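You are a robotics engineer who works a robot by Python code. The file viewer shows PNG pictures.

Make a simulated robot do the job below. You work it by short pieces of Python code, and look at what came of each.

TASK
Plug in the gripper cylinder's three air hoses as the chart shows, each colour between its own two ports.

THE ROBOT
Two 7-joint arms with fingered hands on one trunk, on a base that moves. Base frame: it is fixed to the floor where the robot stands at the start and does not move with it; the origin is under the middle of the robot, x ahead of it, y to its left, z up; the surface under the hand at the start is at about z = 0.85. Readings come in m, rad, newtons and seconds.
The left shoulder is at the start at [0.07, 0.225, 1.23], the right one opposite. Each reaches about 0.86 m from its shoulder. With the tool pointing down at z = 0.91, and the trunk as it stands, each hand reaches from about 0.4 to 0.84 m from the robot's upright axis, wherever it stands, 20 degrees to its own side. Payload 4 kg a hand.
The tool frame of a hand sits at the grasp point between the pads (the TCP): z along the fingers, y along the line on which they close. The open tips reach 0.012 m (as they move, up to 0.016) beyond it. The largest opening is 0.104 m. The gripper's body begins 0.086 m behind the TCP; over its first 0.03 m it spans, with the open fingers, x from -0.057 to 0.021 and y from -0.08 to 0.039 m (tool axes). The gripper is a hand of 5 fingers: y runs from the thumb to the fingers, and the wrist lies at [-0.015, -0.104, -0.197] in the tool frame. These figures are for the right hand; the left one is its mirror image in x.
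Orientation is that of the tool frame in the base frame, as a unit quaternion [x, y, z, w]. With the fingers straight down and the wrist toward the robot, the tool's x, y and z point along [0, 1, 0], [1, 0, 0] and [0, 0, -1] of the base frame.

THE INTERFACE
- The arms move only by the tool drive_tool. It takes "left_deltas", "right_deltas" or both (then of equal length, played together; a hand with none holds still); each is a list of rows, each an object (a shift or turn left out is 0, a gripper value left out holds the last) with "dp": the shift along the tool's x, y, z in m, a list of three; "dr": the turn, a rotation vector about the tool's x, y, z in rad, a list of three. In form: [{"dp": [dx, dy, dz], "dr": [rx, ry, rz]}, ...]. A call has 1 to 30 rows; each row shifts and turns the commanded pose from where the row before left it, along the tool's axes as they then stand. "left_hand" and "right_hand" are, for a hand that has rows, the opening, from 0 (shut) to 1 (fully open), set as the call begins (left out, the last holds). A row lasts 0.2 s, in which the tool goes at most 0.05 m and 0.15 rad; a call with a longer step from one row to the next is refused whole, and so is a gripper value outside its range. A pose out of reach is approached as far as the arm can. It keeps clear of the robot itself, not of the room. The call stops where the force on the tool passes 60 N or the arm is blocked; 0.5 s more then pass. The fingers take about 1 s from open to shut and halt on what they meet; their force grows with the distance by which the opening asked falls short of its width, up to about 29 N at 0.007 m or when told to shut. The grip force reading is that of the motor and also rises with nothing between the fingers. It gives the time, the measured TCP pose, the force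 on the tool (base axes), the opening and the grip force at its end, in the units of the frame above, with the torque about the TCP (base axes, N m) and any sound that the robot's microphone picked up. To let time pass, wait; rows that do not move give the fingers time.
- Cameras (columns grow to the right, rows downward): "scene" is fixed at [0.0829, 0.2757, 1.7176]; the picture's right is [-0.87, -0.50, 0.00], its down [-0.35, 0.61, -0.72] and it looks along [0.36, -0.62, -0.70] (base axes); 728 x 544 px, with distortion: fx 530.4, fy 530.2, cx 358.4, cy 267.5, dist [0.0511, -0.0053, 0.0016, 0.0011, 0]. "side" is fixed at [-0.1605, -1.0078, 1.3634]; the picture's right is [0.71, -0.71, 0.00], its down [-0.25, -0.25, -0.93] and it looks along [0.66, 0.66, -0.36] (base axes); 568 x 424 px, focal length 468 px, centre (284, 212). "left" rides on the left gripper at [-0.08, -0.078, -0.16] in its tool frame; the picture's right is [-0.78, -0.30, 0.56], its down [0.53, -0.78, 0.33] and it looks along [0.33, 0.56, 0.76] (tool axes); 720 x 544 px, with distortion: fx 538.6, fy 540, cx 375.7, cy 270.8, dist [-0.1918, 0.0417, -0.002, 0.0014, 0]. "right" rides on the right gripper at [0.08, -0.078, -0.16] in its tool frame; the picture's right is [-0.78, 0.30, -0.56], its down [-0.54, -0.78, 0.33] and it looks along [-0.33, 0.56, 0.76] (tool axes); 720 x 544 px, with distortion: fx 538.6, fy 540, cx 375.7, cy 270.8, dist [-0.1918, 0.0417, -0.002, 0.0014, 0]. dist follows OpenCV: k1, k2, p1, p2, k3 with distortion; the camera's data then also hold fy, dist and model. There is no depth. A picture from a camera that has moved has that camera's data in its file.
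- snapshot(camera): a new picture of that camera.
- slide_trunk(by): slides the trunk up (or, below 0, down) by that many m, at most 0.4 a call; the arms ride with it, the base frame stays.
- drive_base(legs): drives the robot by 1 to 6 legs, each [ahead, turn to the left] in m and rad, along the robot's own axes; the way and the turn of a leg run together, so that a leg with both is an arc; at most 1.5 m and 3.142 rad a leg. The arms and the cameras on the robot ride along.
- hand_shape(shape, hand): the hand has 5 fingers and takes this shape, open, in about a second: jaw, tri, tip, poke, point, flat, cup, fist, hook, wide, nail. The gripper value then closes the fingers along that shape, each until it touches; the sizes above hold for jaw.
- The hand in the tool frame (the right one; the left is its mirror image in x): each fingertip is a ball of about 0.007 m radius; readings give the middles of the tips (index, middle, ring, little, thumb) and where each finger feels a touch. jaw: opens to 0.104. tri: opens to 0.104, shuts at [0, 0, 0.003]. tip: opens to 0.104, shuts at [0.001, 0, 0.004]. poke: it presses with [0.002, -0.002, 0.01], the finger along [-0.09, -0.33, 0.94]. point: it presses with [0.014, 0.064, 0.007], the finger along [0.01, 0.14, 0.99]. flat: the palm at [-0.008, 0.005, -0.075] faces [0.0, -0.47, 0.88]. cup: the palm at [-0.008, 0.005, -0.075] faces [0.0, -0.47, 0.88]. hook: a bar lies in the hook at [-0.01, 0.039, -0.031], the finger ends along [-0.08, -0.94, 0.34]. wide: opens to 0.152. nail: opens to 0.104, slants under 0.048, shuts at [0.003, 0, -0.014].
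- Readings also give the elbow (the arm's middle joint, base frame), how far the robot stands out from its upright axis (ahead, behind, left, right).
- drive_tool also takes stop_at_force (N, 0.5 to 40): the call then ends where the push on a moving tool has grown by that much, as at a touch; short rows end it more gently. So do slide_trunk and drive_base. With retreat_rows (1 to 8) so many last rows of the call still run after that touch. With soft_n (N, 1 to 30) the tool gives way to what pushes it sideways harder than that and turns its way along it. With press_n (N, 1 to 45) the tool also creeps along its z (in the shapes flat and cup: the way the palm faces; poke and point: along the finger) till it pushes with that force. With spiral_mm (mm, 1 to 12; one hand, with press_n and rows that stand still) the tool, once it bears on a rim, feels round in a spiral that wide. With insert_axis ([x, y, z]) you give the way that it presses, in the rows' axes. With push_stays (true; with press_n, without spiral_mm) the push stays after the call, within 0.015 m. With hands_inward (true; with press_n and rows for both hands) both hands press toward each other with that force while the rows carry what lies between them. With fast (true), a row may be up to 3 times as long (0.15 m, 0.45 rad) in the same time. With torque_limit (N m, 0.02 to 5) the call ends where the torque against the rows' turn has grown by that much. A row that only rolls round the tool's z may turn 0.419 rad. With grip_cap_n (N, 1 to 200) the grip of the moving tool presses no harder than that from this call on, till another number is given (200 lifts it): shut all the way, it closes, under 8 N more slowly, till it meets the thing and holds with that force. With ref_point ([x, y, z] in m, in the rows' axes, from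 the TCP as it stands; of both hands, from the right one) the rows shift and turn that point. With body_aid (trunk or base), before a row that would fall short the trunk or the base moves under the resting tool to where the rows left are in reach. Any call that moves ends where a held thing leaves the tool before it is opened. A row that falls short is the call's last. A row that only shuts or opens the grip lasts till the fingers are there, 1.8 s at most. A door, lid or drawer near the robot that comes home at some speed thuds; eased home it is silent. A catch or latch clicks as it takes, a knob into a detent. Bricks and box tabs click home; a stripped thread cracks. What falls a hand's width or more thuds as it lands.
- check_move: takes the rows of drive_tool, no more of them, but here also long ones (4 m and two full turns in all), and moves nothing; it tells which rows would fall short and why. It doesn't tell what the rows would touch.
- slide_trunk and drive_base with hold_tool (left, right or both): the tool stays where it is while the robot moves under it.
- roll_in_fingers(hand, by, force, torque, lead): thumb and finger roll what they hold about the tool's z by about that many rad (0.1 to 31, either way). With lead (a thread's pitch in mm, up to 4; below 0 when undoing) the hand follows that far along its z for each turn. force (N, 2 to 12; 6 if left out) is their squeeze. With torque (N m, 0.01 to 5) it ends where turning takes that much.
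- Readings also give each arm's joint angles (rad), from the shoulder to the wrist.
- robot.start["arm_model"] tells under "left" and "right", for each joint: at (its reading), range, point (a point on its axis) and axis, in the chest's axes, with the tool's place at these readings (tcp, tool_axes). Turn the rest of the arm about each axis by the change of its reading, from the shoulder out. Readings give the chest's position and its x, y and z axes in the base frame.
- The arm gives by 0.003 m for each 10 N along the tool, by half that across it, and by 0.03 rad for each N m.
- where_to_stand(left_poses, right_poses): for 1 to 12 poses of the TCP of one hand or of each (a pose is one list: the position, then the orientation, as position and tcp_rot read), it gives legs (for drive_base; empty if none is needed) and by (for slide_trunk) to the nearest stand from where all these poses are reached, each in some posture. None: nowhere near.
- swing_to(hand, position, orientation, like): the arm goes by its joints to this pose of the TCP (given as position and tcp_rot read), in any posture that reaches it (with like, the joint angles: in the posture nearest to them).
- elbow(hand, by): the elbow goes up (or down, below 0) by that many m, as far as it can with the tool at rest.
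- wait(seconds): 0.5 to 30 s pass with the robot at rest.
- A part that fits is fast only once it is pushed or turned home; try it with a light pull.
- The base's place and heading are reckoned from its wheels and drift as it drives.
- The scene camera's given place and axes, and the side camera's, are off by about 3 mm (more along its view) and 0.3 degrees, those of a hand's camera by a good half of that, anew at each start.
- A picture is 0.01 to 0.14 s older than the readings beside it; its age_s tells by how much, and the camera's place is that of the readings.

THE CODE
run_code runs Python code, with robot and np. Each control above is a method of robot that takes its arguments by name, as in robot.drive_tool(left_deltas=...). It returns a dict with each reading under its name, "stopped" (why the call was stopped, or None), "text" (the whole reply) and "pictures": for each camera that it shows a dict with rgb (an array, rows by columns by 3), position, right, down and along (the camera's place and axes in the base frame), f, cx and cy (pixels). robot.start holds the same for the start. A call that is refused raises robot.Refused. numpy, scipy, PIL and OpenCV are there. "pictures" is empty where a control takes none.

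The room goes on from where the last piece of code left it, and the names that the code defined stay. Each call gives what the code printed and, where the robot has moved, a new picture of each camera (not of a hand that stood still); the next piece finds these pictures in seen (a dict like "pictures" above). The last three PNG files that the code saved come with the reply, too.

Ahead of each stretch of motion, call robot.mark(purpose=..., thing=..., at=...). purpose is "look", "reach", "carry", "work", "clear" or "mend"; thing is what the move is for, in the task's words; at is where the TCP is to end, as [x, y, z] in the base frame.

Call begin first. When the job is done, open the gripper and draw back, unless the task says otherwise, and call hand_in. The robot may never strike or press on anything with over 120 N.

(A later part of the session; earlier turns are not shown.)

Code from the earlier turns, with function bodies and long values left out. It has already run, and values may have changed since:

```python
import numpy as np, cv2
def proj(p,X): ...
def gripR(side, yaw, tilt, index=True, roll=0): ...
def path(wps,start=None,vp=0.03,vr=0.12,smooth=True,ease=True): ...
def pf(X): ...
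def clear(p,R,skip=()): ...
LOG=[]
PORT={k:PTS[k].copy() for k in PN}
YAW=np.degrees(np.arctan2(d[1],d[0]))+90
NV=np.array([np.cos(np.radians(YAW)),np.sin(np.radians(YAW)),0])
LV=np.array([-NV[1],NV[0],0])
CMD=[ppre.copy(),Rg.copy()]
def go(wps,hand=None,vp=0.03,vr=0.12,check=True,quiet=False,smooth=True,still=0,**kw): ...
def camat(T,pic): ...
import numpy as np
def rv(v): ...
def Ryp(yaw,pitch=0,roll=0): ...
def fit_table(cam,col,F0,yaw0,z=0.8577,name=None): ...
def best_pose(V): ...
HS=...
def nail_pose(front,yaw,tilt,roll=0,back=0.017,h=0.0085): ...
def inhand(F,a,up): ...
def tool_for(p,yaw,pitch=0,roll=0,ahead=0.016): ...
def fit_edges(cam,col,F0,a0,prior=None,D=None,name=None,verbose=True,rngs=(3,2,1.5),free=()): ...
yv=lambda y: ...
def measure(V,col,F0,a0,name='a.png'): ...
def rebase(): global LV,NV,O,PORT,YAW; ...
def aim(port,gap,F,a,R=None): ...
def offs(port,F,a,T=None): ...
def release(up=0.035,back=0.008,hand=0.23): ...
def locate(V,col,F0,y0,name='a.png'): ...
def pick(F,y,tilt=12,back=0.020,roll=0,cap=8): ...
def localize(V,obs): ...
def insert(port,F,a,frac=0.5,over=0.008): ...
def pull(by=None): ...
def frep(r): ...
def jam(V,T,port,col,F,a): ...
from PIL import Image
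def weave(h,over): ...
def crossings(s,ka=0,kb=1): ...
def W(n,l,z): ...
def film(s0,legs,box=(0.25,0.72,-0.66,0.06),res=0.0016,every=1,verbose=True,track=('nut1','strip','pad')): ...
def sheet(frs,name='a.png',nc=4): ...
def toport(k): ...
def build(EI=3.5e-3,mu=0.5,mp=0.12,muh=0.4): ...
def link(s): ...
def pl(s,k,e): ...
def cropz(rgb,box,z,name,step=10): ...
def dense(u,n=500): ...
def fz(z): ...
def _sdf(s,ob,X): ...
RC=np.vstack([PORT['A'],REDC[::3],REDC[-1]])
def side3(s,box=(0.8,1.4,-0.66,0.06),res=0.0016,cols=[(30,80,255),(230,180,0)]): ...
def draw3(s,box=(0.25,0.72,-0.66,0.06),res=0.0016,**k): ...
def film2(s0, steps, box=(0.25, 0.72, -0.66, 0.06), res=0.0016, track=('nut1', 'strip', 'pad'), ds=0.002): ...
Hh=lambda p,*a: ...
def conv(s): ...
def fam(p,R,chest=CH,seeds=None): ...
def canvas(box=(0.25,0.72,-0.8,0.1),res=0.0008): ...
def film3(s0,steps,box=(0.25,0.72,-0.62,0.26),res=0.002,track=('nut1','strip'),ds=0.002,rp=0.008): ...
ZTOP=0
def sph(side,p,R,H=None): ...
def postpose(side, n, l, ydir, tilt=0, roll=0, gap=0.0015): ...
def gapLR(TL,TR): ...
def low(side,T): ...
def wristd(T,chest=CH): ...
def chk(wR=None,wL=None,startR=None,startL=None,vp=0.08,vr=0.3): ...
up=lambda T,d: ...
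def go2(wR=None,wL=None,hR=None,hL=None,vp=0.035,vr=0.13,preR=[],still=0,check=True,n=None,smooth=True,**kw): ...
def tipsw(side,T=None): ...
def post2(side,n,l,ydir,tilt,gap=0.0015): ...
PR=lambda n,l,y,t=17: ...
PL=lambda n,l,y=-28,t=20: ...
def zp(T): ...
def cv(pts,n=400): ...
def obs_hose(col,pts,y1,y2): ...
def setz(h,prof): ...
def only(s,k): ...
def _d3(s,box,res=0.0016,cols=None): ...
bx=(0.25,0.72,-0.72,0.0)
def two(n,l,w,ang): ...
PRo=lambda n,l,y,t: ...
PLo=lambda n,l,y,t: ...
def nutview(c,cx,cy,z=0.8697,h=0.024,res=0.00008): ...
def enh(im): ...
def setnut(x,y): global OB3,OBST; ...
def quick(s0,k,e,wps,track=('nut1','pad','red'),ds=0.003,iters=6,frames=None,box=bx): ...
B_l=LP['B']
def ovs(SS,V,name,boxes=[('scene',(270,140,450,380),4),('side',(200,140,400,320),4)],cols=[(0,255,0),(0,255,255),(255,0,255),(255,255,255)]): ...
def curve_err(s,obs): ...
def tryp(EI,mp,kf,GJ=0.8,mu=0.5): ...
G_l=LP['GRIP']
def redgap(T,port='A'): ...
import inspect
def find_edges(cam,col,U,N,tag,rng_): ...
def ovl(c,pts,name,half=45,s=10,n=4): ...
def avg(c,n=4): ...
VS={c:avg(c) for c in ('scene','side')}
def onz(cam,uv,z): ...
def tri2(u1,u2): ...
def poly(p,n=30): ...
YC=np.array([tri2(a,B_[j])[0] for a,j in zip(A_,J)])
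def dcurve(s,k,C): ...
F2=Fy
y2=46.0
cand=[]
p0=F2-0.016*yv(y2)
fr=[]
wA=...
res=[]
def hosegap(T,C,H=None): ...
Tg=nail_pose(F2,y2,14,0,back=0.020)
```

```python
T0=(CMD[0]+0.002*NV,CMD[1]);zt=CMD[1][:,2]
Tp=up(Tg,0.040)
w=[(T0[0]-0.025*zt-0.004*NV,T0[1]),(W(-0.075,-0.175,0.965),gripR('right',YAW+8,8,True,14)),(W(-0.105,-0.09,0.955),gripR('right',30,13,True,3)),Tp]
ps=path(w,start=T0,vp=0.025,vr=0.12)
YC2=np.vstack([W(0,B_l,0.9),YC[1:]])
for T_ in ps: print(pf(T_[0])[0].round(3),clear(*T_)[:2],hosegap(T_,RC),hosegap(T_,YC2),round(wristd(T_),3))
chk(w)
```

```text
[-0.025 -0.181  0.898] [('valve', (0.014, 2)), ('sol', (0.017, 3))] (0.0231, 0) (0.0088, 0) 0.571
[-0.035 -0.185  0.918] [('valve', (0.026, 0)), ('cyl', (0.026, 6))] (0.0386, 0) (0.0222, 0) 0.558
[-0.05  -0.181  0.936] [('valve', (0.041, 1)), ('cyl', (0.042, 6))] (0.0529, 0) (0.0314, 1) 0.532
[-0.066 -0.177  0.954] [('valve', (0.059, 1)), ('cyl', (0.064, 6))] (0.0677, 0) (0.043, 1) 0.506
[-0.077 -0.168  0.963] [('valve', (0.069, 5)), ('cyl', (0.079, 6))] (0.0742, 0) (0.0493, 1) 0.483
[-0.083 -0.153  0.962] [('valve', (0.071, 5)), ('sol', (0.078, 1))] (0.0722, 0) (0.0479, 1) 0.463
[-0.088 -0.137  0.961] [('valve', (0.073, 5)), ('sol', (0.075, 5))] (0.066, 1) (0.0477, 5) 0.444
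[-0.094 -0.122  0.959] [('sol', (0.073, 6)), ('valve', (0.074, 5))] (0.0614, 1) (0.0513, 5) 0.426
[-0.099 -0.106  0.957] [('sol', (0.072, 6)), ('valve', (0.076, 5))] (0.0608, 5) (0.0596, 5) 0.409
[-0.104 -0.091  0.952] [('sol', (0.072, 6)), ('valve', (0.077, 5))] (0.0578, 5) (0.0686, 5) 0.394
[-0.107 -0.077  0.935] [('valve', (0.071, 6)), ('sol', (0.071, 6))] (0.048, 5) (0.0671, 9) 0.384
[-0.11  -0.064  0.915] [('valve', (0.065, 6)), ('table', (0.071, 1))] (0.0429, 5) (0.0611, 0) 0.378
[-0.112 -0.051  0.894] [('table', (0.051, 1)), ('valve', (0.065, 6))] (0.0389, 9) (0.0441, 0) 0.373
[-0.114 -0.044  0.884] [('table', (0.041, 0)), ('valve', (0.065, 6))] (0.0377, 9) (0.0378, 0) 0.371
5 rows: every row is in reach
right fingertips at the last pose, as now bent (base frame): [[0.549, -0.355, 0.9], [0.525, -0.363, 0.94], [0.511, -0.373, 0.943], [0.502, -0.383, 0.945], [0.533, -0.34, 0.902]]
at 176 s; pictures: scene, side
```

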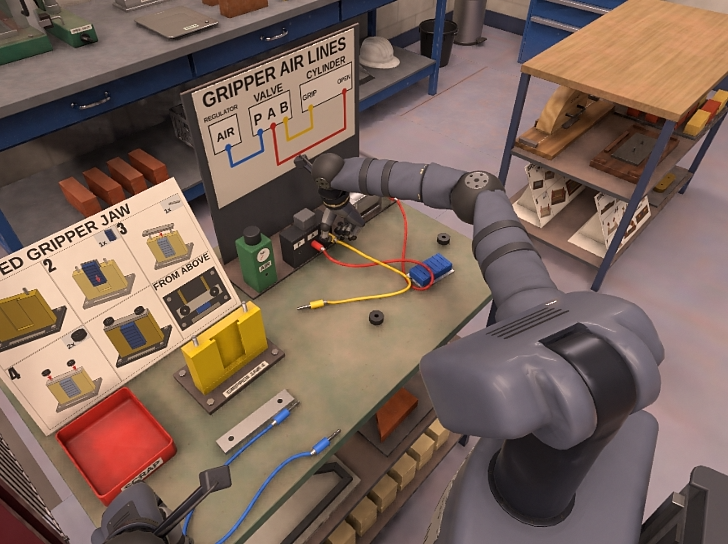

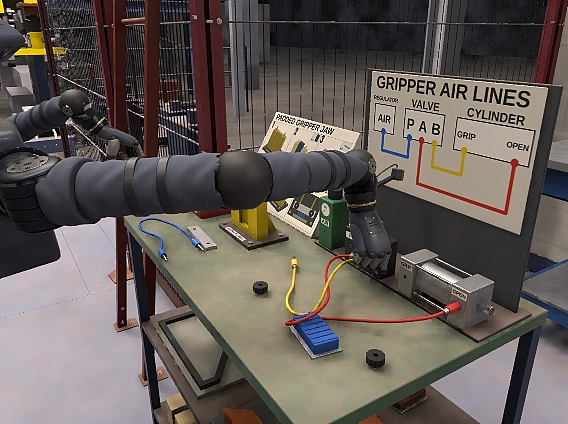

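```python
print([(round(r['t']),r['right_opening'],r['right_shape']) for r in LOG[-22:]])
r=release();print(r['right_opening'],r['right_gripper_force'],r['stopped'])
if r['right_opening']>0.019:
    robot.mark(purpose='reach',thing='yellow hose',at=[float(x) for x in Tp[0]])
    r=go(w,hand=0.26,vp=0.028,vr=0.13)
```

```text
[(105, 0.0967, 'tip'), (106, 0.1019, 'tip'), (112, 0.0419, 'tip'), (114, 0.0471, 'tip'), (116, 0.0001, 'tip'), (119, 0.0001, 'tip'), (127, 0.0001, 'tip'), (134, 0.0001, 'tip'), (139, 0.0226, 'tip'), (140, 0.0221, 'tip'), (142, 0.0221, 'tip'), (144, 0.0229, 'tip'), (144, 0.0913, 'nail'), (152, 0.0232, 'nail'), (154, 0.0236, 'nail'), (157, 0.0101, 'nail'), (162, 0.0096, 'nail'), (166, 0.0096, 'nail'), (168, 0.0096, 'nail'), (171, 0.0097, 'nail'), (175, 0.0076, 'nail'), (176, 0.0076, 'nail')]
0.0259 0.0 None
stopped None t 180.3
  right_position [0.5441, -0.3466, 0.8841]
  right_tcp_rot [0.915, 0.386, 0.113, -0.047]
  right_contact_force [0.5, -0.4, -0.1]
  right_torque [0.02, -0.02, 0.03]
  right_opening 0.0271
  right_gripper_force 0.0
  right_joint angles [1.894, 1.178, -2.112, 2.035, -2.285, 1.183, -1.223]
  right_elbow [0.2055, -0.5228, 1.1535]
  chest position [0.0003, 0.0003, 1.1179]
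  tips [0.0017, 0.0216, -0.0135] [0.0013, -0.0209, -0.015]
  > right joints allow a turn about the tool's z of: [4.887, -0.873]
  cmd [ 0.5444 -0.3474  0.8839] read-cmd mm [-0.3  0.8  0.2] rot [-0.2 -1.5 -4.6]
at 180 s; pictures: scene, right, side
```

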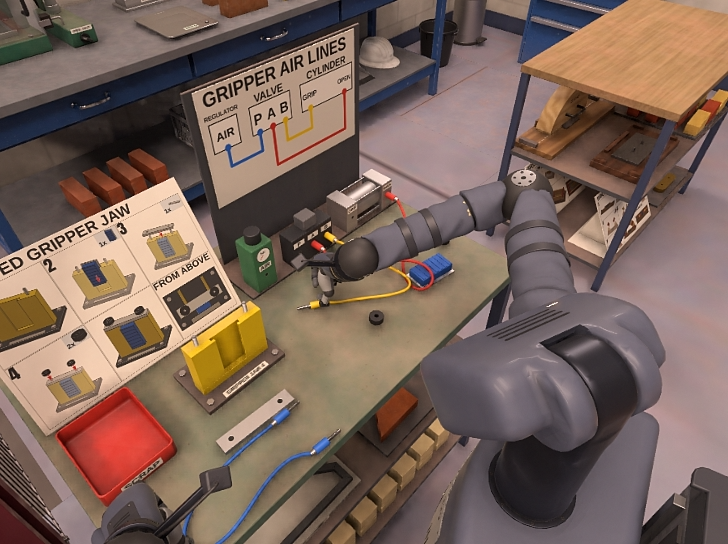

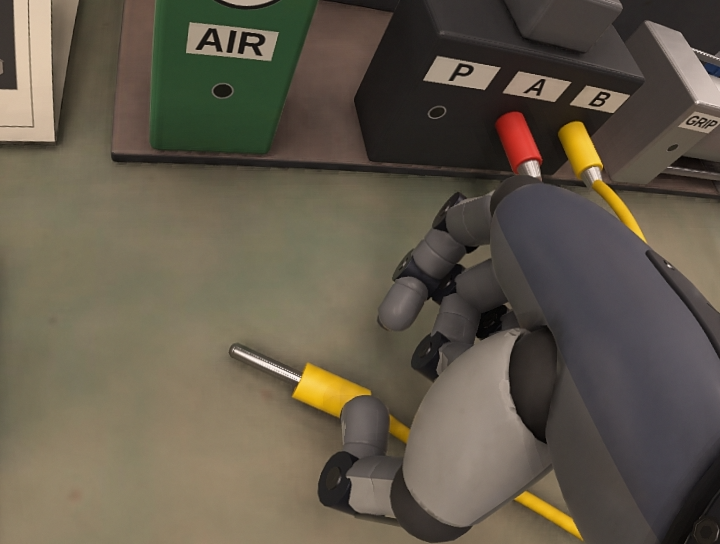

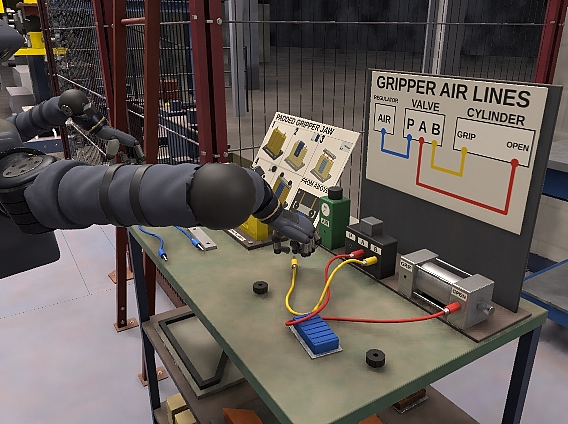

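```python
V={c:robot.snapshot(camera=c)['pictures'][c] for c in ['right','scene','side']}
VY2=V;TY2=best_pose(V);CY2=[CMD[0].copy(),CMD[1].copy()]
c=camat(((2*TY2[0]+CMD[0])/3,TY2[1]),V['right'])
rgb=np.mean([robot.snapshot(camera='right')['pictures']['right']['rgb'].astype(float) for _ in range(4)],0).round().astype(np.uint8);V['right']['rgb']=rgb
tiles=[]
for k in ('AIR','P','GRIP'):
    u=proj(c,PORT[k]);x0,y0=(u-20).astype(int);g=cv2.resize(rgb[y0:y0+40,x0:x0+40],None,fx=12,fy=12,interpolation=cv2.INTER_CUBIC)
    cv2.circle(g,tuple(int(v) for v in np.round((u-[x0,y0]+.5)*12-.5)),3,(0,255,0),-1);tiles.append(g);print(k,u,x0,y0)
Image.fromarray(np.hstack(tiles)).save('b.png')
F2m,y2m=locate(V,'yellow',F2,y2)
```

```text
AIR [220.9267  90.7957] 200 70
P [435.046  111.9872] 415 91
GRIP [670.764  146.9591] 650 126
free z 0.8536 pitch -6.3
   res {np.str_('bs'): (0.09, 17), np.str_('fr'): (-0.04, 13), np.str_('ps'): (0.27, 9), np.str_('rr'): (-0.74, 1)} cost 18.3 {}
origin 180 296
[ 0.5551 -0.3317  0.8577] 47.63725685515266
at 180 s; pictures: b.png, a.png
```

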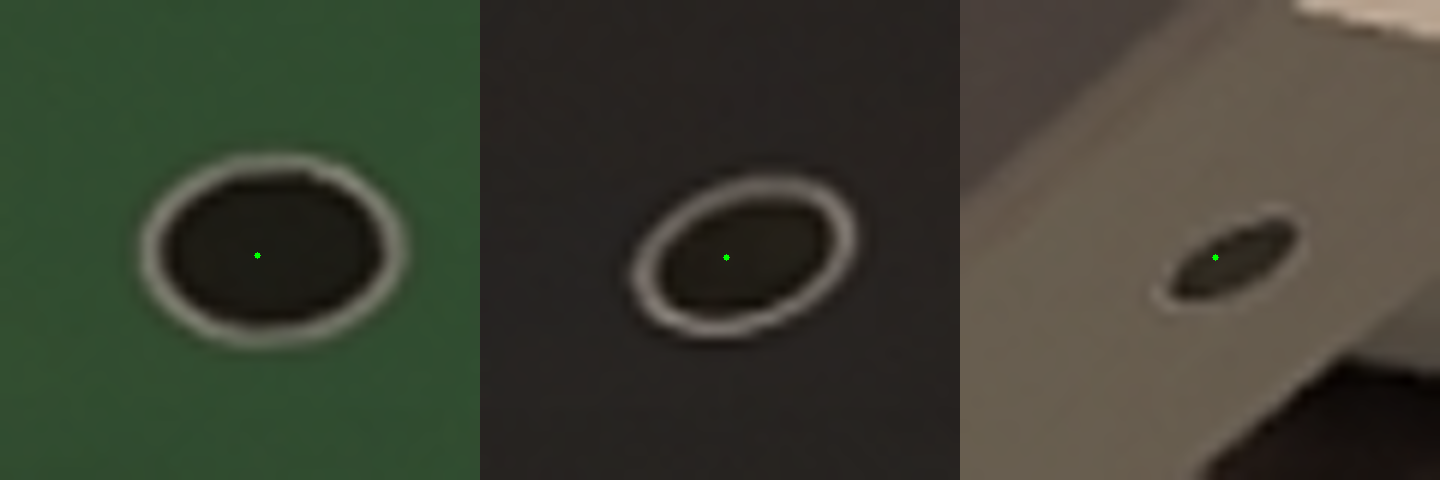

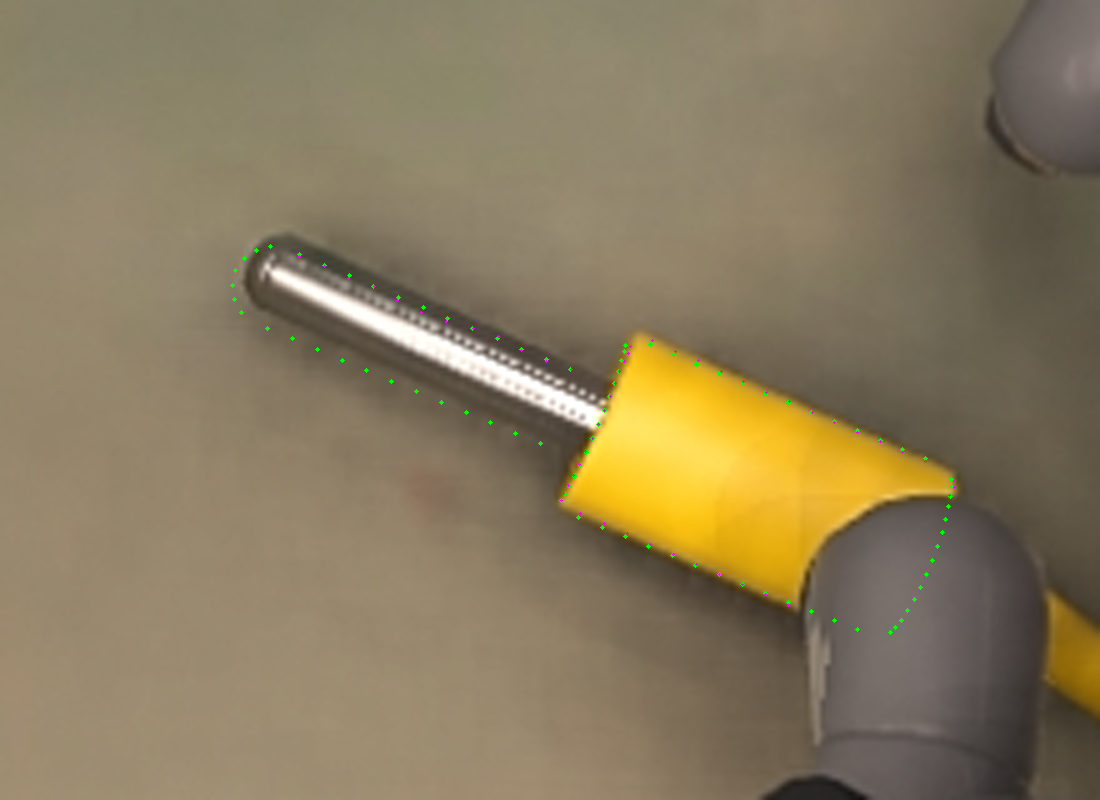

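```python
hole=lambda x0,y0,px,py:np.array([x0+(px+.5)/12-.5,y0+(py+.5)/12-.5])
CMD[:]=[CY2[0].copy(),CY2[1].copy()]
localize(V,[('AIR',hole(200,70,273,250),0.5),('P',hole(415,91,745-480,256),0.5),('GRIP',hole(650,126,1234-960,259),0.5)])
PMODE='lum'
def locate2(V,col,F0,y0,name='a.png'):
    c=camat(CMD,V['right']);F,y=fit_table(c,col,F0,y0)
    Ff,af,_=fit_edges(c,col,F,yv(y),verbose=False,rngs=(4,3,2,1.5));print('free',Ff,'pitch %.1f yaw %.1f'%(np.degrees(np.arcsin(af[2])),np.degrees(np.arctan2(af[1],af[0]))))
    F,a,_=fit_edges(c,col,F,yv(y),lambda F,a:[(F[2]-0.8577)/7e-4,a[2]/0.04],name=name,rngs=(4,3,2,1.5));y=np.degrees(np.arctan2(a[1],a[0]));print(F,y,np.degrees(a[2]));return F,y
F2m,y2m=locate2(V,'yellow',F2,y2)
```

```text
shift mm [ 0.4  0.3 -0.5  0.3  0.2  0.7] vs cmd [ 0.2  0.4 -0.8]
free [ 0.5557 -0.3318  0.8571] pitch -1.5 yaw 45.8
   res {np.str_('bs'): (0.02, 23), np.str_('fr'): (0.0, 15), np.str_('ps'): (-0.09, 22), np.str_('rr'): (0.02, 2)} cost 5.5 {}
origin 181 295
[ 0.5556 -0.3316  0.8576] 45.98131618747295 -0.9273663379900599
at 180 s; pictures: a.png
```

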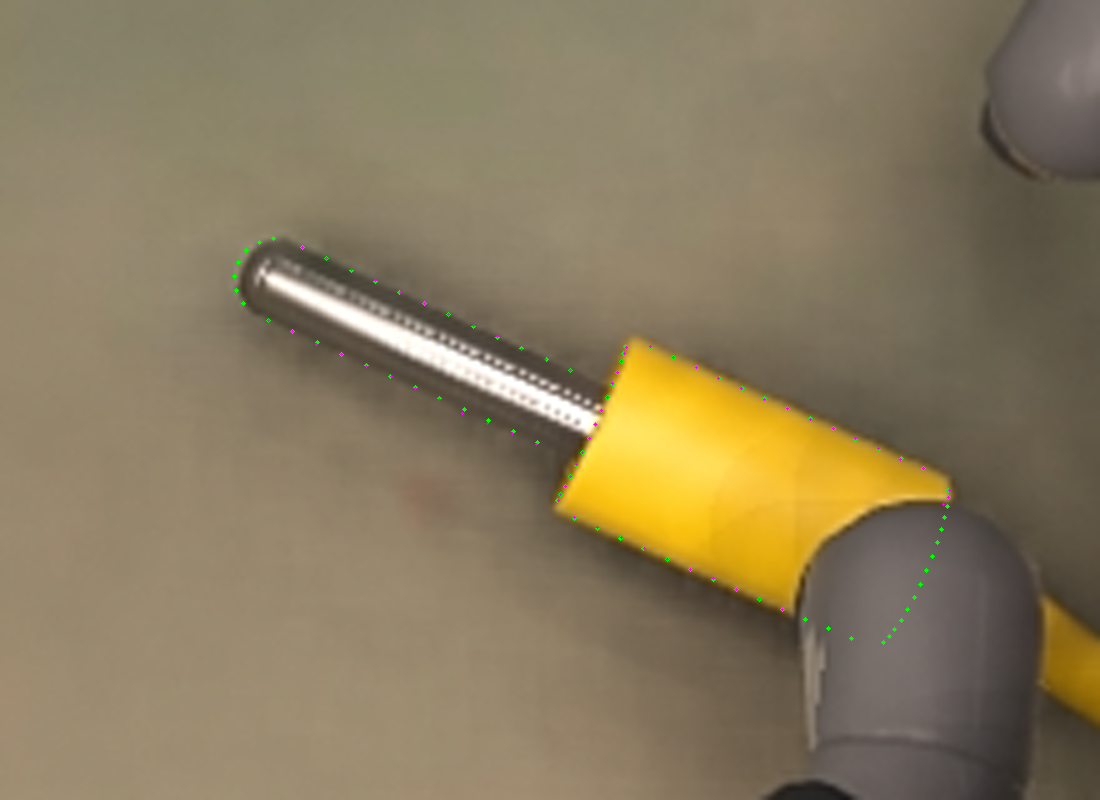

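```python
THING='yellow hose'
r=pick(F2m,y2m,tilt=14)
V={c:robot.snapshot(camera=c)['pictures'][c] for c in ['right']}
Tg=nail_pose(F2m,y2m,14,0,back=0.020)
F0=Tg[1].T@(F2m-Tg[0]);a0=Tg[1].T@yv(y2m);print(F0,a0)
Fh,ah=measure(V,'yellow',F0,a0)
```

```text
touch [0.5432, -0.3456, 0.8433] [ 0.5427 -0.3462  0.8439] [None, None, None, None, [-0.002, -0.024, -0.0074]] stopped in row 10 (right hand): the force on the tool changed by as much as was asked; the commanded pose now lies on the row's line, as far along as the tool got
stopped None t 185.6
  right_position [0.5433, -0.345, 0.843]
  right_tcp_rot [0.913, 0.389, 0.113, -0.047]
  right_contact_force [0.3, -1.2, 2.5]
  right_torque [0.01, 0.01, -0.01]
  right_opening 0.0098
  right_gripper_force 8.2
  right_joint angles [1.794, 1.157, -2.129, 2.012, -2.384, 1.126, -1.15]
  right_elbow [0.2181, -0.5186, 1.1412]
  chest position [0.0001, 0.0004, 1.1179]
  tips [0.0031, 0.011, -0.0135] [0.0034, -0.0137, -0.017]
  > right_mean force: [-0.32, -0.27, 3.48]
  > right_touch: [[0.0029, 0.0068, -0.0134], -, -, -, [0.0028, -0.0083, -0.0153]]
  > right joints allow a turn about the tool's z of: [4.887, -0.873]
[ 0.0222 -0.0008 -0.0085] [ 0.9703 -0.      0.2419]
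F [ 0.0218 -0.0007 -0.0089] tip [ 0.0475 -0.0008 -0.0012] pinch [ 0.0036 -0.0006 -0.0144] tilt 16.7 yaw -0.2
F [ 0.0218 -0.0008 -0.009 ] tip [ 0.0476 -0.0009 -0.0014] pinch [ 0.0036 -0.0007 -0.0144] tilt 16.5 yaw -0.2
   res {np.str_('bs'): (0.0, 19), np.str_('fr'): (-0.02, 15), np.str_('ps'): (-0.01, 16), np.str_('rr'): (-0.01, 15)} cost 9.6 {}
origin 208 255
F [ 0.0218 -0.0007 -0.0089] tip [ 0.0476 -0.0008 -0.0013] pinch [ 0.0036 -0.0006 -0.0144] tilt 16.6 yaw -0.2
at 186 s; pictures: scene, right, side, a.png
```

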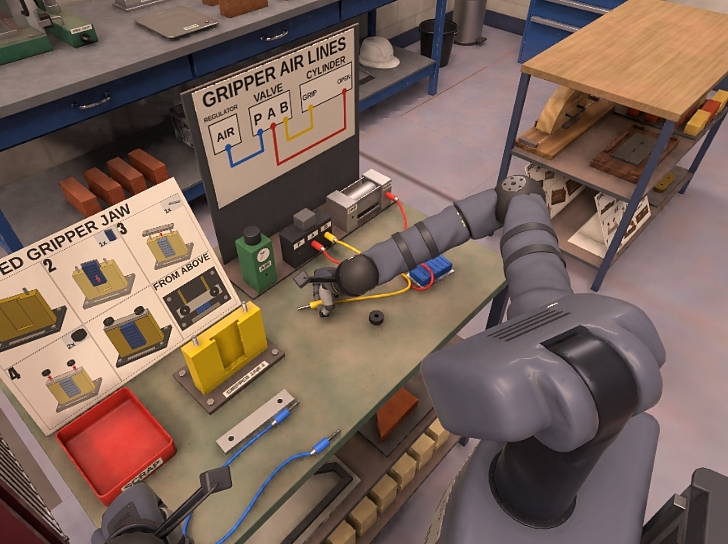

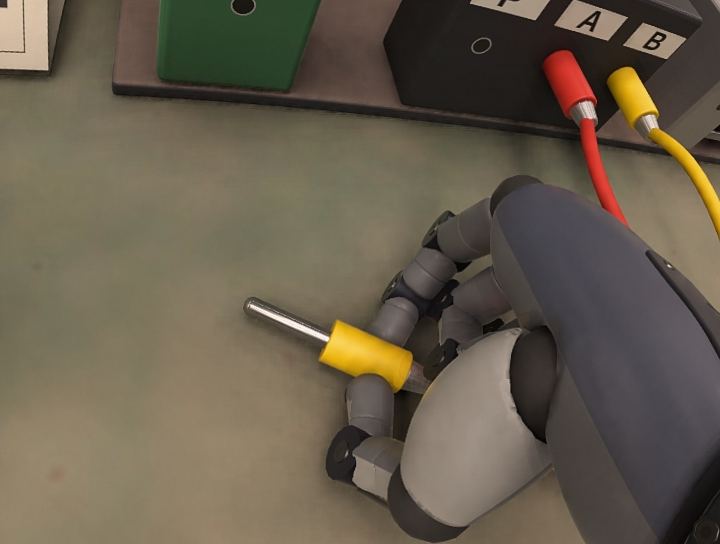

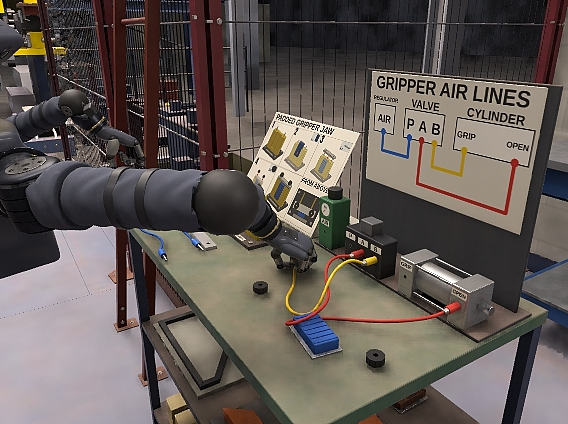

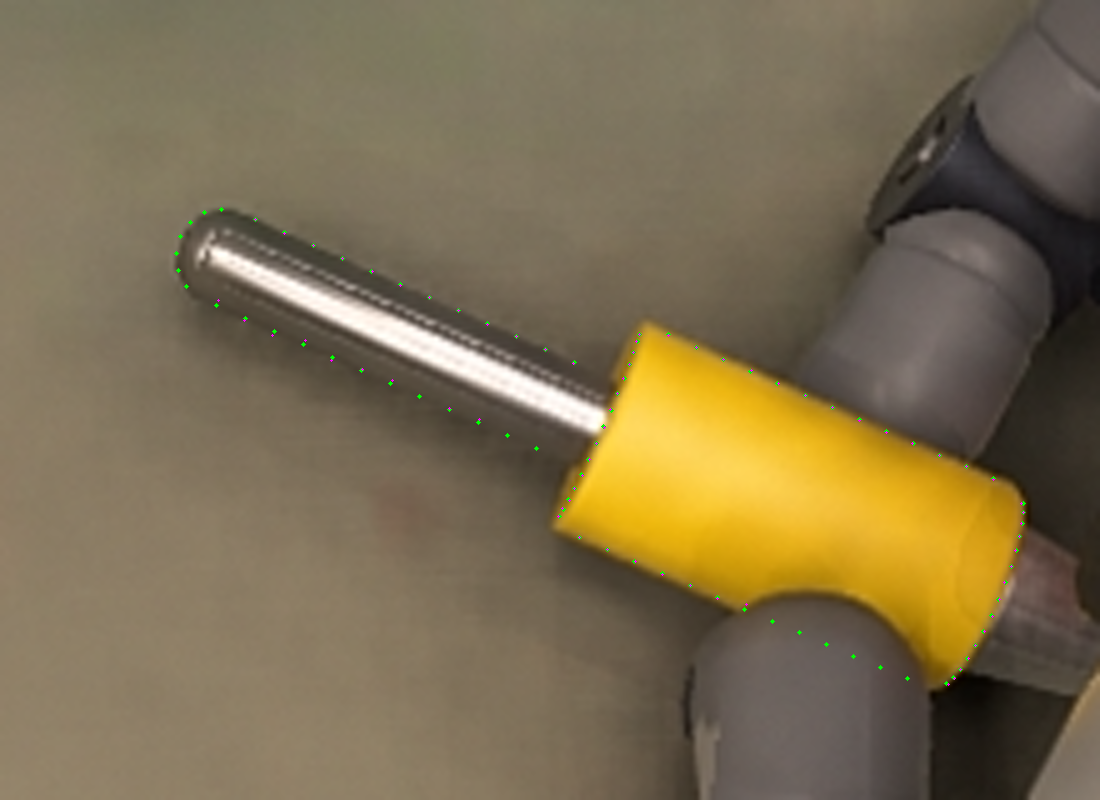

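```python
HOLD=inhand(Fh,ah,CMD[1].T@np.array([0,0,1.]))
print(Ryp(0,10,0)[:,0])
sg=np.sign(Ryp(0,10,0)[2,0])
pc=CMD[0]+CMD[1]@(Fh-0.016*ah)
wp=[(pc+[0,0,0.04],y2m,0),(W(-0.10,-0.08,0.955),30,6*sg),(W(-0.09,-0.15,0.98),10,8*sg),(W(-0.085,-0.22,0.975),-5,8*sg),(W(-0.08,G_l,0.94),YAW,3*sg),(W(-0.078,G_l,0.903),YAW,0)]
q=quick(cand[3],0,1,wp)
w=[tool_for(*a) for a in wp];w[0]=(CMD[0]+[0,0,0.04],CMD[1])
pre=[(CMD[0]+[0,0,d],CMD[1]) for d in (0.004,0.011)]
ps=pre+path(w,start=pre[-1],vp=0.02,vr=0.1)
for T_ in ps: print(pf(T_[0])[0].round(3),clear(*T_)[:2],hosegap(T_,RC),hosegap(T_,YC2[:12]),round(wristd(T_),3))
go2(wR=w,preR=pre,vp=0.02,vr=0.1,check='only');
```

```text
[0.9848 0.     0.1736]
   38,13,F0.1 | 39,8,F0.1 | 60,F0.1,F0.1 | 76,F0.1,F0.1 | 73,1,F0.2 | 43,15,F0.2  free plug [-0.018 -0.182  0.899] -13
[-0.116 -0.044  0.846] [('table', (0.003, 0)), ('jaw', (0.064, 13))] (0.0311, 10) (0.0697, 10) 0.376
[-0.116 -0.044  0.853] [('table', (0.01, 0)), ('valve', (0.067, 6))] (0.0313, 10) (0.0685, 10) 0.374
[-0.116 -0.044  0.863] [('table', (0.02, 0)), ('valve', (0.067, 6))] (0.0325, 9) (0.0679, 10) 0.372
[-0.115 -0.045  0.881] [('table', (0.038, 0)), ('valve', (0.067, 6))] (0.036, 9) (0.0678, 10) 0.369
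[-0.112 -0.053  0.897] [('table', (0.054, 0)), ('valve', (0.066, 6))] (0.0388, 9) (0.065, 10) 0.368
[-0.107 -0.063  0.913] [('valve', (0.067, 6)), ('table', (0.069, 0))] (0.0416, 5) (0.062, 9) 0.367
[-0.103 -0.073  0.928] [('valve', (0.07, 6)), ('sol', (0.072, 6))] (0.0437, 5) (0.0611, 9) 0.367
[-0.1   -0.086  0.941] [('sol', (0.073, 6)), ('valve', (0.074, 5))] (0.0491, 5) (0.0612, 9) 0.369
[-0.097 -0.103  0.948] [('valve', (0.076, 5)), ('sol', (0.076, 6))] (0.0542, 1) (0.056, 5) 0.373
[-0.094 -0.121  0.954] [('valve', (0.078, 5)), ('sol', (0.078, 5))] (0.0603, 1) (0.0515, 5) 0.378
[-0.092 -0.139  0.961] [('valve', (0.081, 5)), ('sol', (0.082, 5))] (0.0705, 1) (0.0532, 5) 0.384
[-0.09  -0.157  0.964] [('valve', (0.083, 5)), ('sol', (0.088, 1))] (0.073, 0) (0.0537, 1) 0.392
[-0.088 -0.176  0.963] [('valve', (0.085, 5)), ('cyl', (0.092, 5))] (0.0746, 0) (0.0553, 1) 0.399
[-0.087 -0.195  0.962] [('valve', (0.087, 1)), ('cyl', (0.087, 5))] (0.0776, 2) (0.0534, 0) 0.408
[-0.086 -0.214  0.96 ] [('cyl', (0.085, 5)), ('valve', (0.091, 1))] (0.08, 2) (0.0522, 0) 0.417
[-0.084 -0.231  0.953] [('cyl', (0.083, 1)), ('valve', (0.087, 0))] (0.0794, 2) (0.0489, 2) 0.428
[-0.083 -0.247  0.942] [('cyl', (0.08, 1)), ('valve', (0.086, 0))] (0.0767, 2) (0.0423, 2) 0.441
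[-0.082 -0.262  0.931] [('cyl', (0.078, 1)), ('valve', (0.083, 2))] (0.0759, 2) (0.0412, 2) 0.454
[-0.081 -0.271  0.917] [('table', (0.073, 0)), ('cyl', (0.077, 0))] (0.0606, 5) (0.0389, 2) 0.464
[-0.081 -0.272  0.898] [('table', (0.055, 0)), ('cyl', (0.075, 0))] (0.0472, 5) (0.0336, 2) 0.47
[-0.08  -0.272  0.888] [('table', (0.045, 0)), ('cyl', (0.075, 0))] (0.039, 9) (0.033, 2) 0.474
21 every row is in reach
right fingertips at the last pose, as now bent (base frame): [[0.521, -0.585, 0.902], [0.502, -0.566, 0.941], [0.485, -0.56, 0.943], [0.472, -0.556, 0.944], [0.526, -0.561, 0.903]]
at 186 s; pictures: scene, side
```

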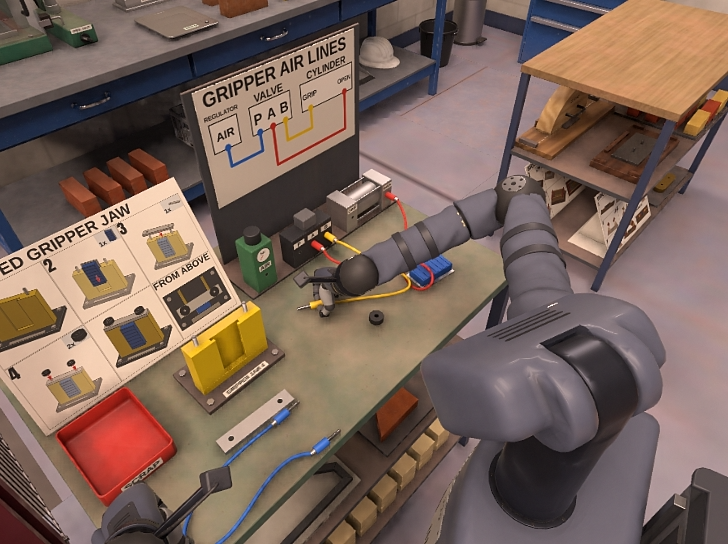

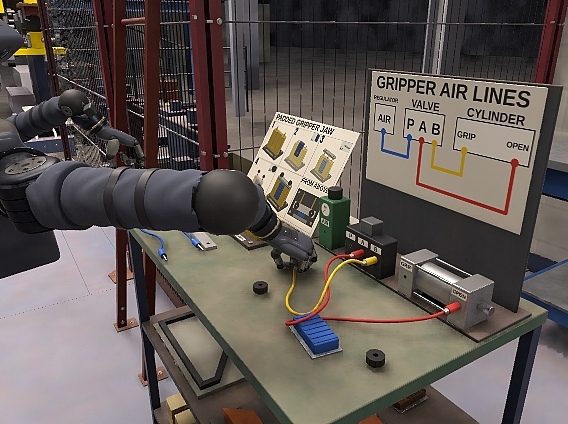

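```python
wp=[(pc+[0,0,0.04],y2m,0),(W(-0.095,-0.08,0.955),30,0),(W(-0.082,-0.15,0.985),10,0),(W(-0.078,-0.22,0.98),-5,0),(W(-0.077,G_l,0.94),YAW,0),(W(-0.075,G_l,0.902),YAW,0)]
q=quick(cand[3],0,1,wp)
w=[tool_for(*a) for a in wp];w[0]=(CMD[0]+[0,0,0.04],CMD[1])
robot.mark(purpose='carry',thing=THING,at=[float(x) for x in w[-1][0]])
r=go2(wR=w,preR=pre,vp=0.02,vr=0.1,grip_cap_n=16)
V={c:robot.snapshot(camera=c)['pictures'][c] for c in ['right']}
Fh2,ah2=measure(V,'yellow',Fh,ah)
```

```text
38,13,F0.1 | 39,10,F0.1 | 63,4,F0.1 | 81,4,F0.1 | 64,7,F0.2 | 45,24,F0.2  free plug [-0.018 -0.183  0.899] -13
right [0.5281, -0.5768, 0.886] err mm [ 0.5 -0.  -1.2] rot [ 1.  4. -4.] F [1.1, -0.5, 0.0] nail 0.0079 q [1.854, 1.243, -2.08, 1.592, -2.169, 1.508, -0.813] elbow [0.1901, -0.535, 1.1436]
left [0.4217, 0.1696, 0.9986] err mm [ 1.7 -0.4 -1.4] rot [-3.  6. -8.] F [-0.2, 0.1, 0.1] tip 0.0463 q [1.257, 1.136, -0.925, 2.388, 1.312, -1.393, 1.038] elbow [0.2167, 0.5201, 1.0832]
rows 21 stopped None t 190.2 [] [-0.0006, 0.0007, 1.1193]
F [ 0.023   0.0017 -0.0094] tip [ 0.0489  0.0053 -0.0033] pinch [ 0.0046 -0.0008 -0.0138] tilt 13.3 yaw 7.6
F [ 0.023   0.0017 -0.0094] tip [ 0.0489  0.0053 -0.0033] pinch [ 0.0046 -0.0008 -0.0138] tilt 13.4 yaw 7.6
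   res {np.str_('bs'): (-0.05, 19), np.str_('fr'): (-0.0, 15), np.str_('ps'): (-0.01, 18), np.str_('rr'): (-0.03, 14)} cost 4.0 {}
origin 209 246
F [ 0.023   0.0017 -0.0094] tip [ 0.0489  0.0053 -0.0033] pinch [ 0.0046 -0.0008 -0.0138] tilt 13.4 yaw 7.6
at 190 s; pictures: scene, right, side, a.png
```

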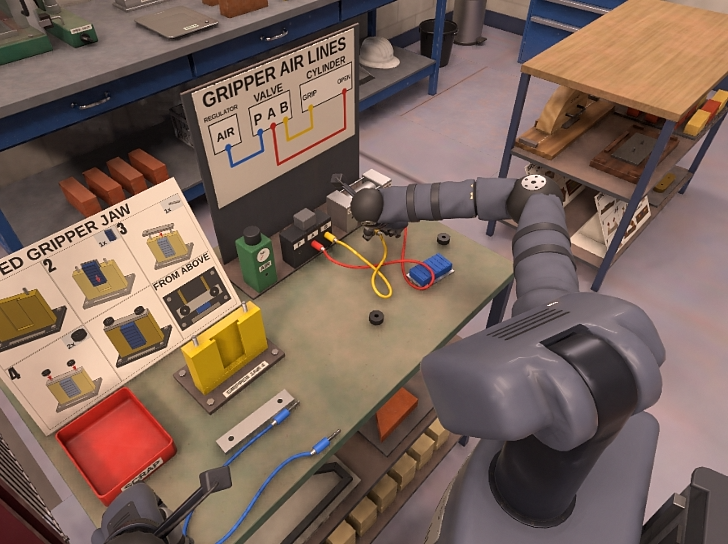

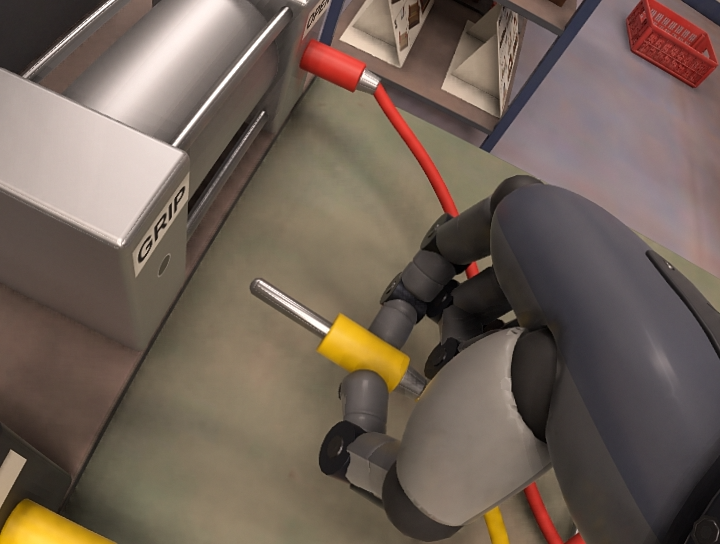

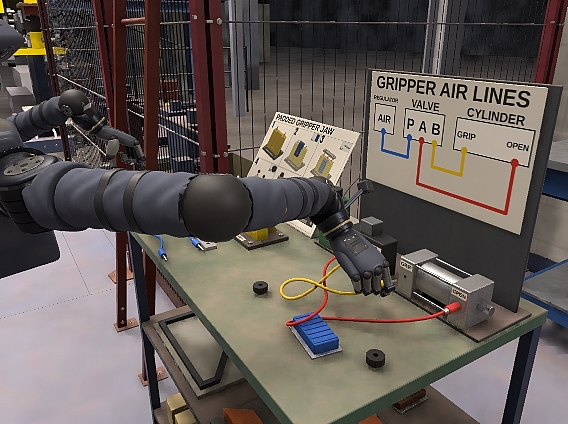

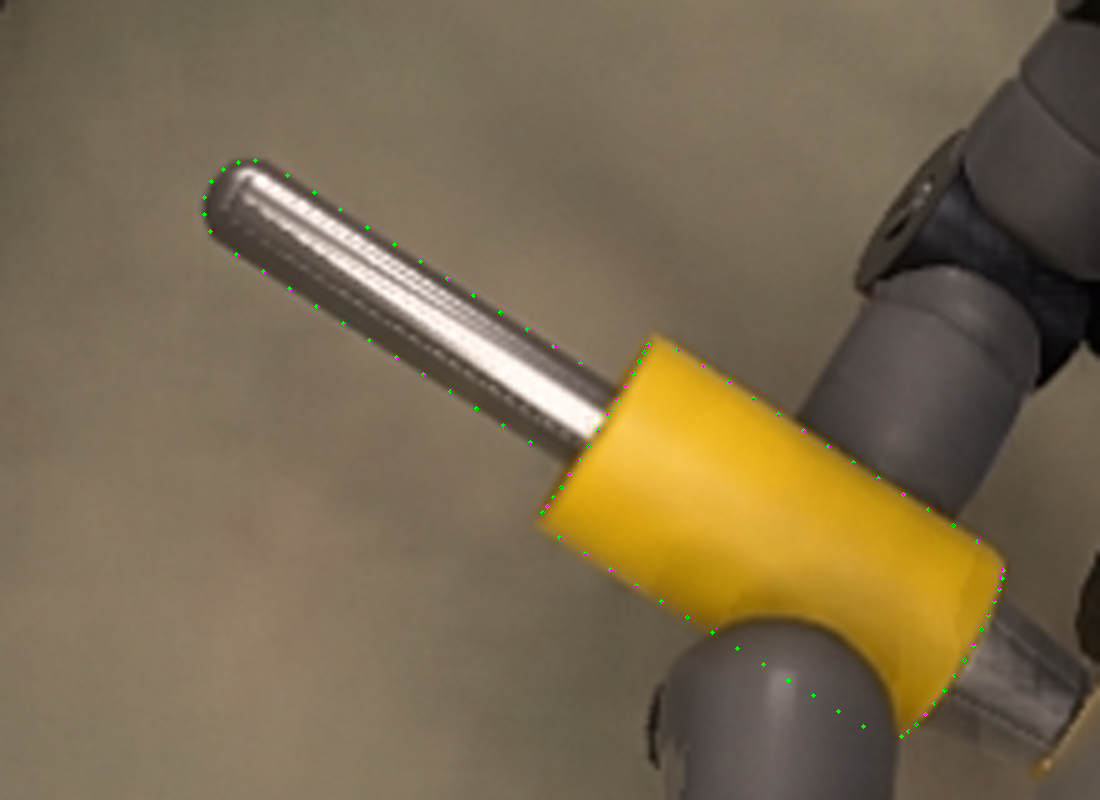

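```python
def holeview(V,k,name='b.png',n=4):
    T=best_pose(V);c=camat(((2*T[0]+CMD[0])/3,T[1]),V['right'])
    rgb=np.mean([robot.snapshot(camera='right')['pictures']['right']['rgb'].astype(float) for _ in range(n)],0).round().astype(np.uint8);V['right']['rgb']=rgb
    u=proj(c,PORT[k]);x0,y0=(u-25).astype(int);g=cv2.resize(rgb[y0:y0+50,x0:x0+50],None,fx=12,fy=12,interpolation=cv2.INTER_CUBIC)
    for t in np.linspace(0,2*np.pi,16,endpoint=False):
        q=proj(c,PORT[k]+0.0037*(LV*np.cos(t)+np.array([0,0,np.sin(t)])));cv2.circle(g,tuple(int(v) for v in np.round((q-[x0,y0]+.5)*12-.5)),2,(0,255,0),-1)
    cv2.circle(g,tuple(int(v) for v in np.round((u-[x0,y0]+.5)*12-.5)),3,(0,255,0),-1);Image.fromarray(g).save(name);print(k,u,x0,y0,'best-cmd',((T[0]-CMD[0])*1e3).round(1));return x0,y0
o=holeview(V,'GRIP')
offs('GRIP',Fh2,ah2)
```

```text
GRIP [162.6567 267.6853] 137 242 best-cmd [-0.6 -0.2 -0.9]
tip n,l,z mm [-28.3  -6.5   4.5] dir l,z deg [-7.8  3.2]
at 190 s; pictures: b.png
```

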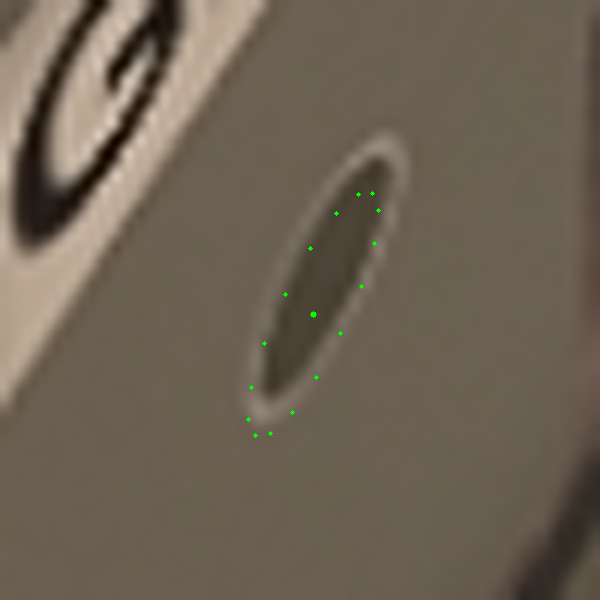

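```python
localize(V,[('GRIP',hole(*o,327,279),0.5)])
Th=aim('GRIP',-0.030,Fh2,ah2);print('home',clear(*Th),redgap(Th,'B'))
Ta=aim('GRIP',0.007,Fh2,ah2)
robot.mark(purpose='carry',thing=THING,at=[float(x) for x in Ta[0]])
r=go([Ta],vp=0.006,vr=0.04,quiet=True);frep(r)
V={c:robot.snapshot(camera=c)['pictures'][c] for c in ['right']}
o=holeview(V,'GRIP')
Fh3,ah3=measure(V,'yellow',Fh2,ah2);offs('GRIP',Fh3,ah3)
```

```text
shift mm [ 0.1  0.8 -0.4 -0.   0.2  0.3] vs cmd [-0.3  0.7 -1. ]
home [('cyl', (0.01, 5)), ('valve', (0.032, 2)), ('table', (0.043, 1))] (0.03, 2)
F n,l,z [ 0.6  0.5 -0.3] torque [-0.01, 0.01, -0.01] err mm [0.8 1.5 0.5] grip 15.7 None []
GRIP [235.1494 271.4056] 210 246 best-cmd [1.1 0.3 1.1]
F [ 0.0226  0.0002 -0.0096] tip [ 0.0488  0.002  -0.0038] pinch [ 0.0041 -0.001  -0.0136] tilt 12.4 yaw 3.7
F [ 0.0226  0.0002 -0.0096] tip [ 0.0488  0.002  -0.0038] pinch [ 0.0041 -0.001  -0.0136] tilt 12.4 yaw 3.7
   res {np.str_('bs'): (-0.08, 20), np.str_('fr'): (-0.02, 15), np.str_('ps'): (0.02, 13), np.str_('rr'): (0.05, 14)} cost 4.4 {}
origin 208 250
F [ 0.0226  0.0002 -0.0096] tip [ 0.0488  0.002  -0.0039] pinch [ 0.0041 -0.001  -0.0137] tilt 12.3 yaw 3.7
tip n,l,z mm [-7.7  3.5  0.6] dir l,z deg [3.9 1. ]
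at 192 s; pictures: scene, right, side, b.png, a.png
```

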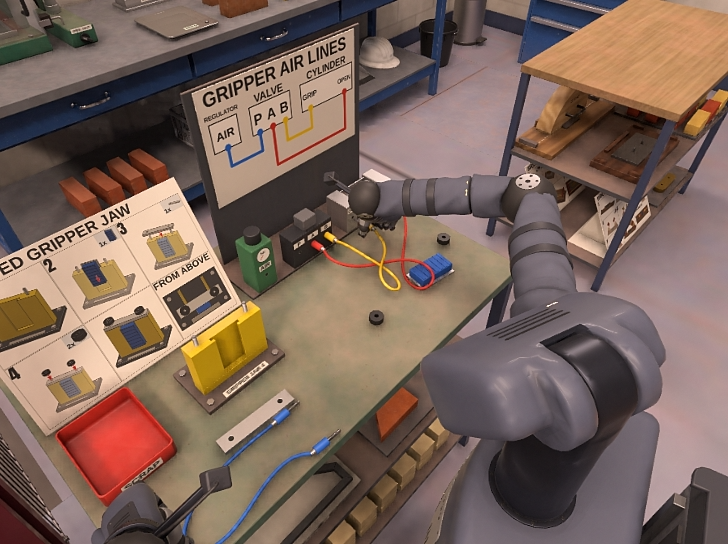

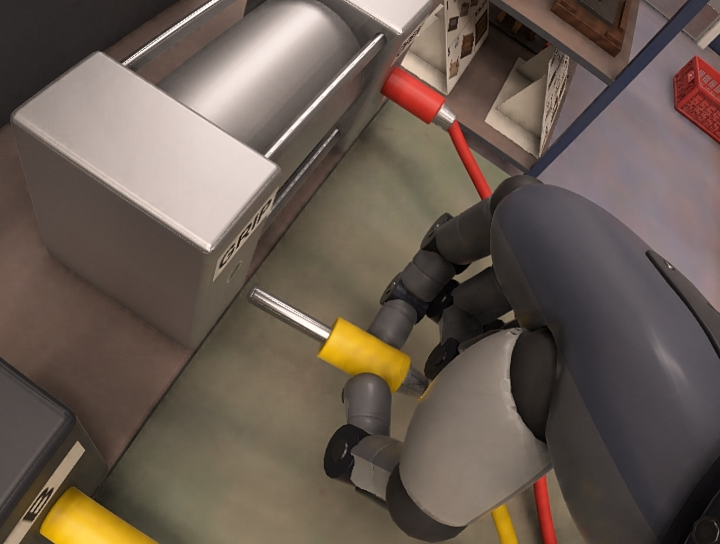

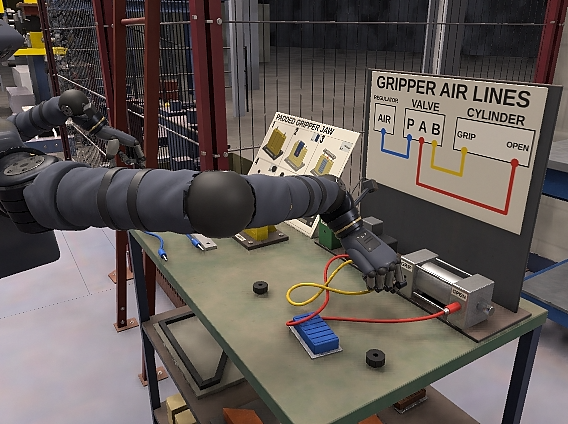

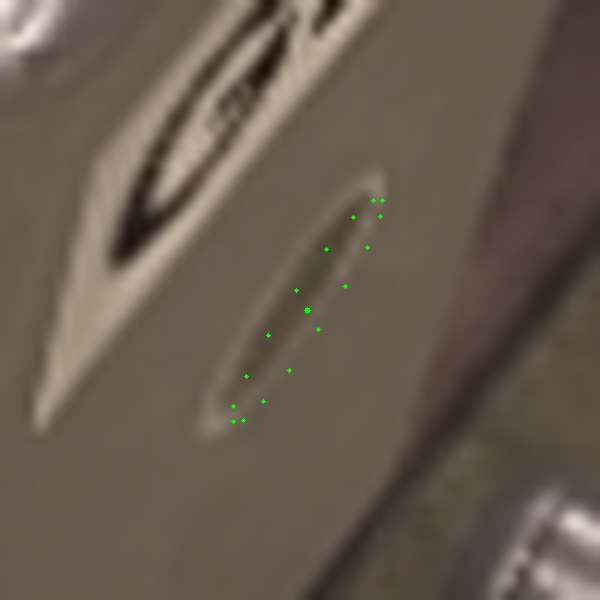

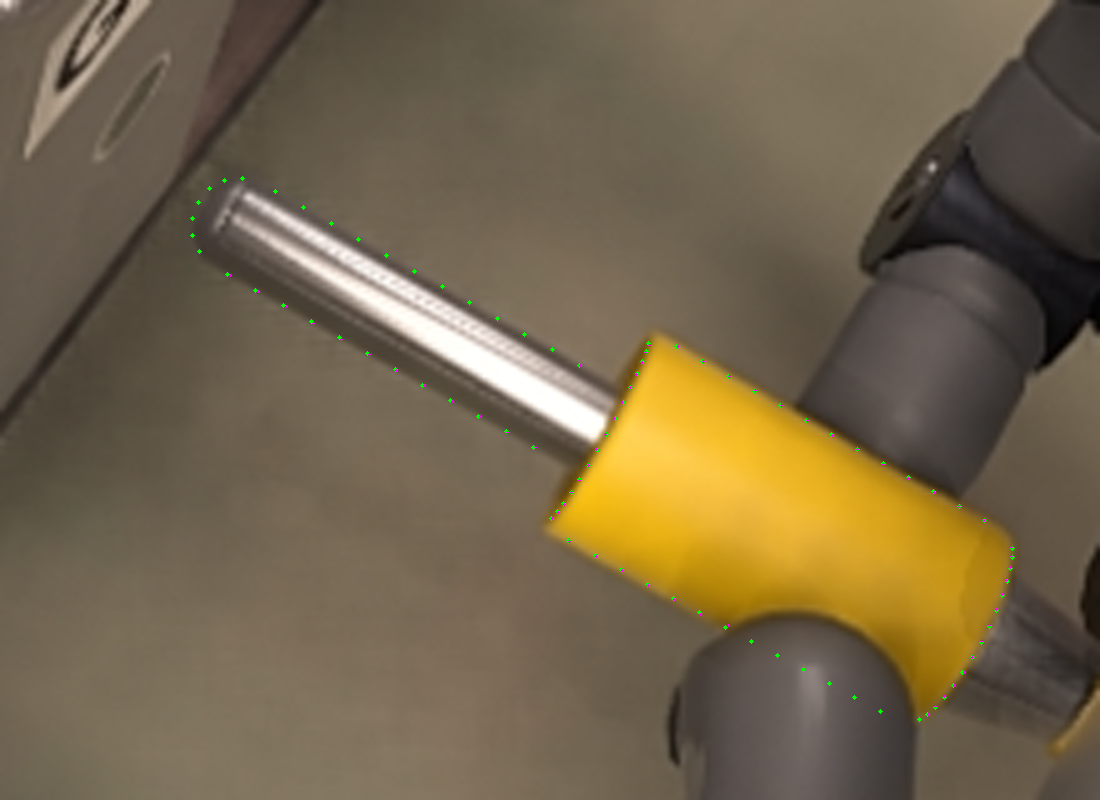

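```python
localize(V,[('GRIP',hole(*o,295,306),0.5)])
offs('GRIP',Fh3,ah3)
pv=Fh3-0.019*ah3;Rz=rv(np.array([0,0,np.radians(-1.5)]));Fi,ai=pv+Rz@(Fh3-pv),Rz@ah3
offs('GRIP',Fi,ai)
ok=insert('GRIP',Fi,ai,frac=0.6)
print(ok);frep(LOG[-1])
```

```text
shift mm [-0.3 -0.  -0.   0.  -0.  -0. ] vs cmd [0.4 0.2 0.8]
tip n,l,z mm [-7.4  3.9  1.5] dir l,z deg [4.1 1.2]
tip n,l,z mm [-7.5  5.2  1.5] dir l,z deg [5.5 1.2]
stage 1 None depth 0.0095 [-0.8, -0.8, -0.5] 16.1
stage 2 None depth 0.0319 [-14.8, 4.2, -1.0] 28.7 []
False
F n,l,z [-15.4   0.7  -1. ] torque [-0.06, -0.25, -0.19] err mm [-6.1 -0.4 -0.5] grip 28.7 None []
at 198 s; pictures: scene, right, side
```

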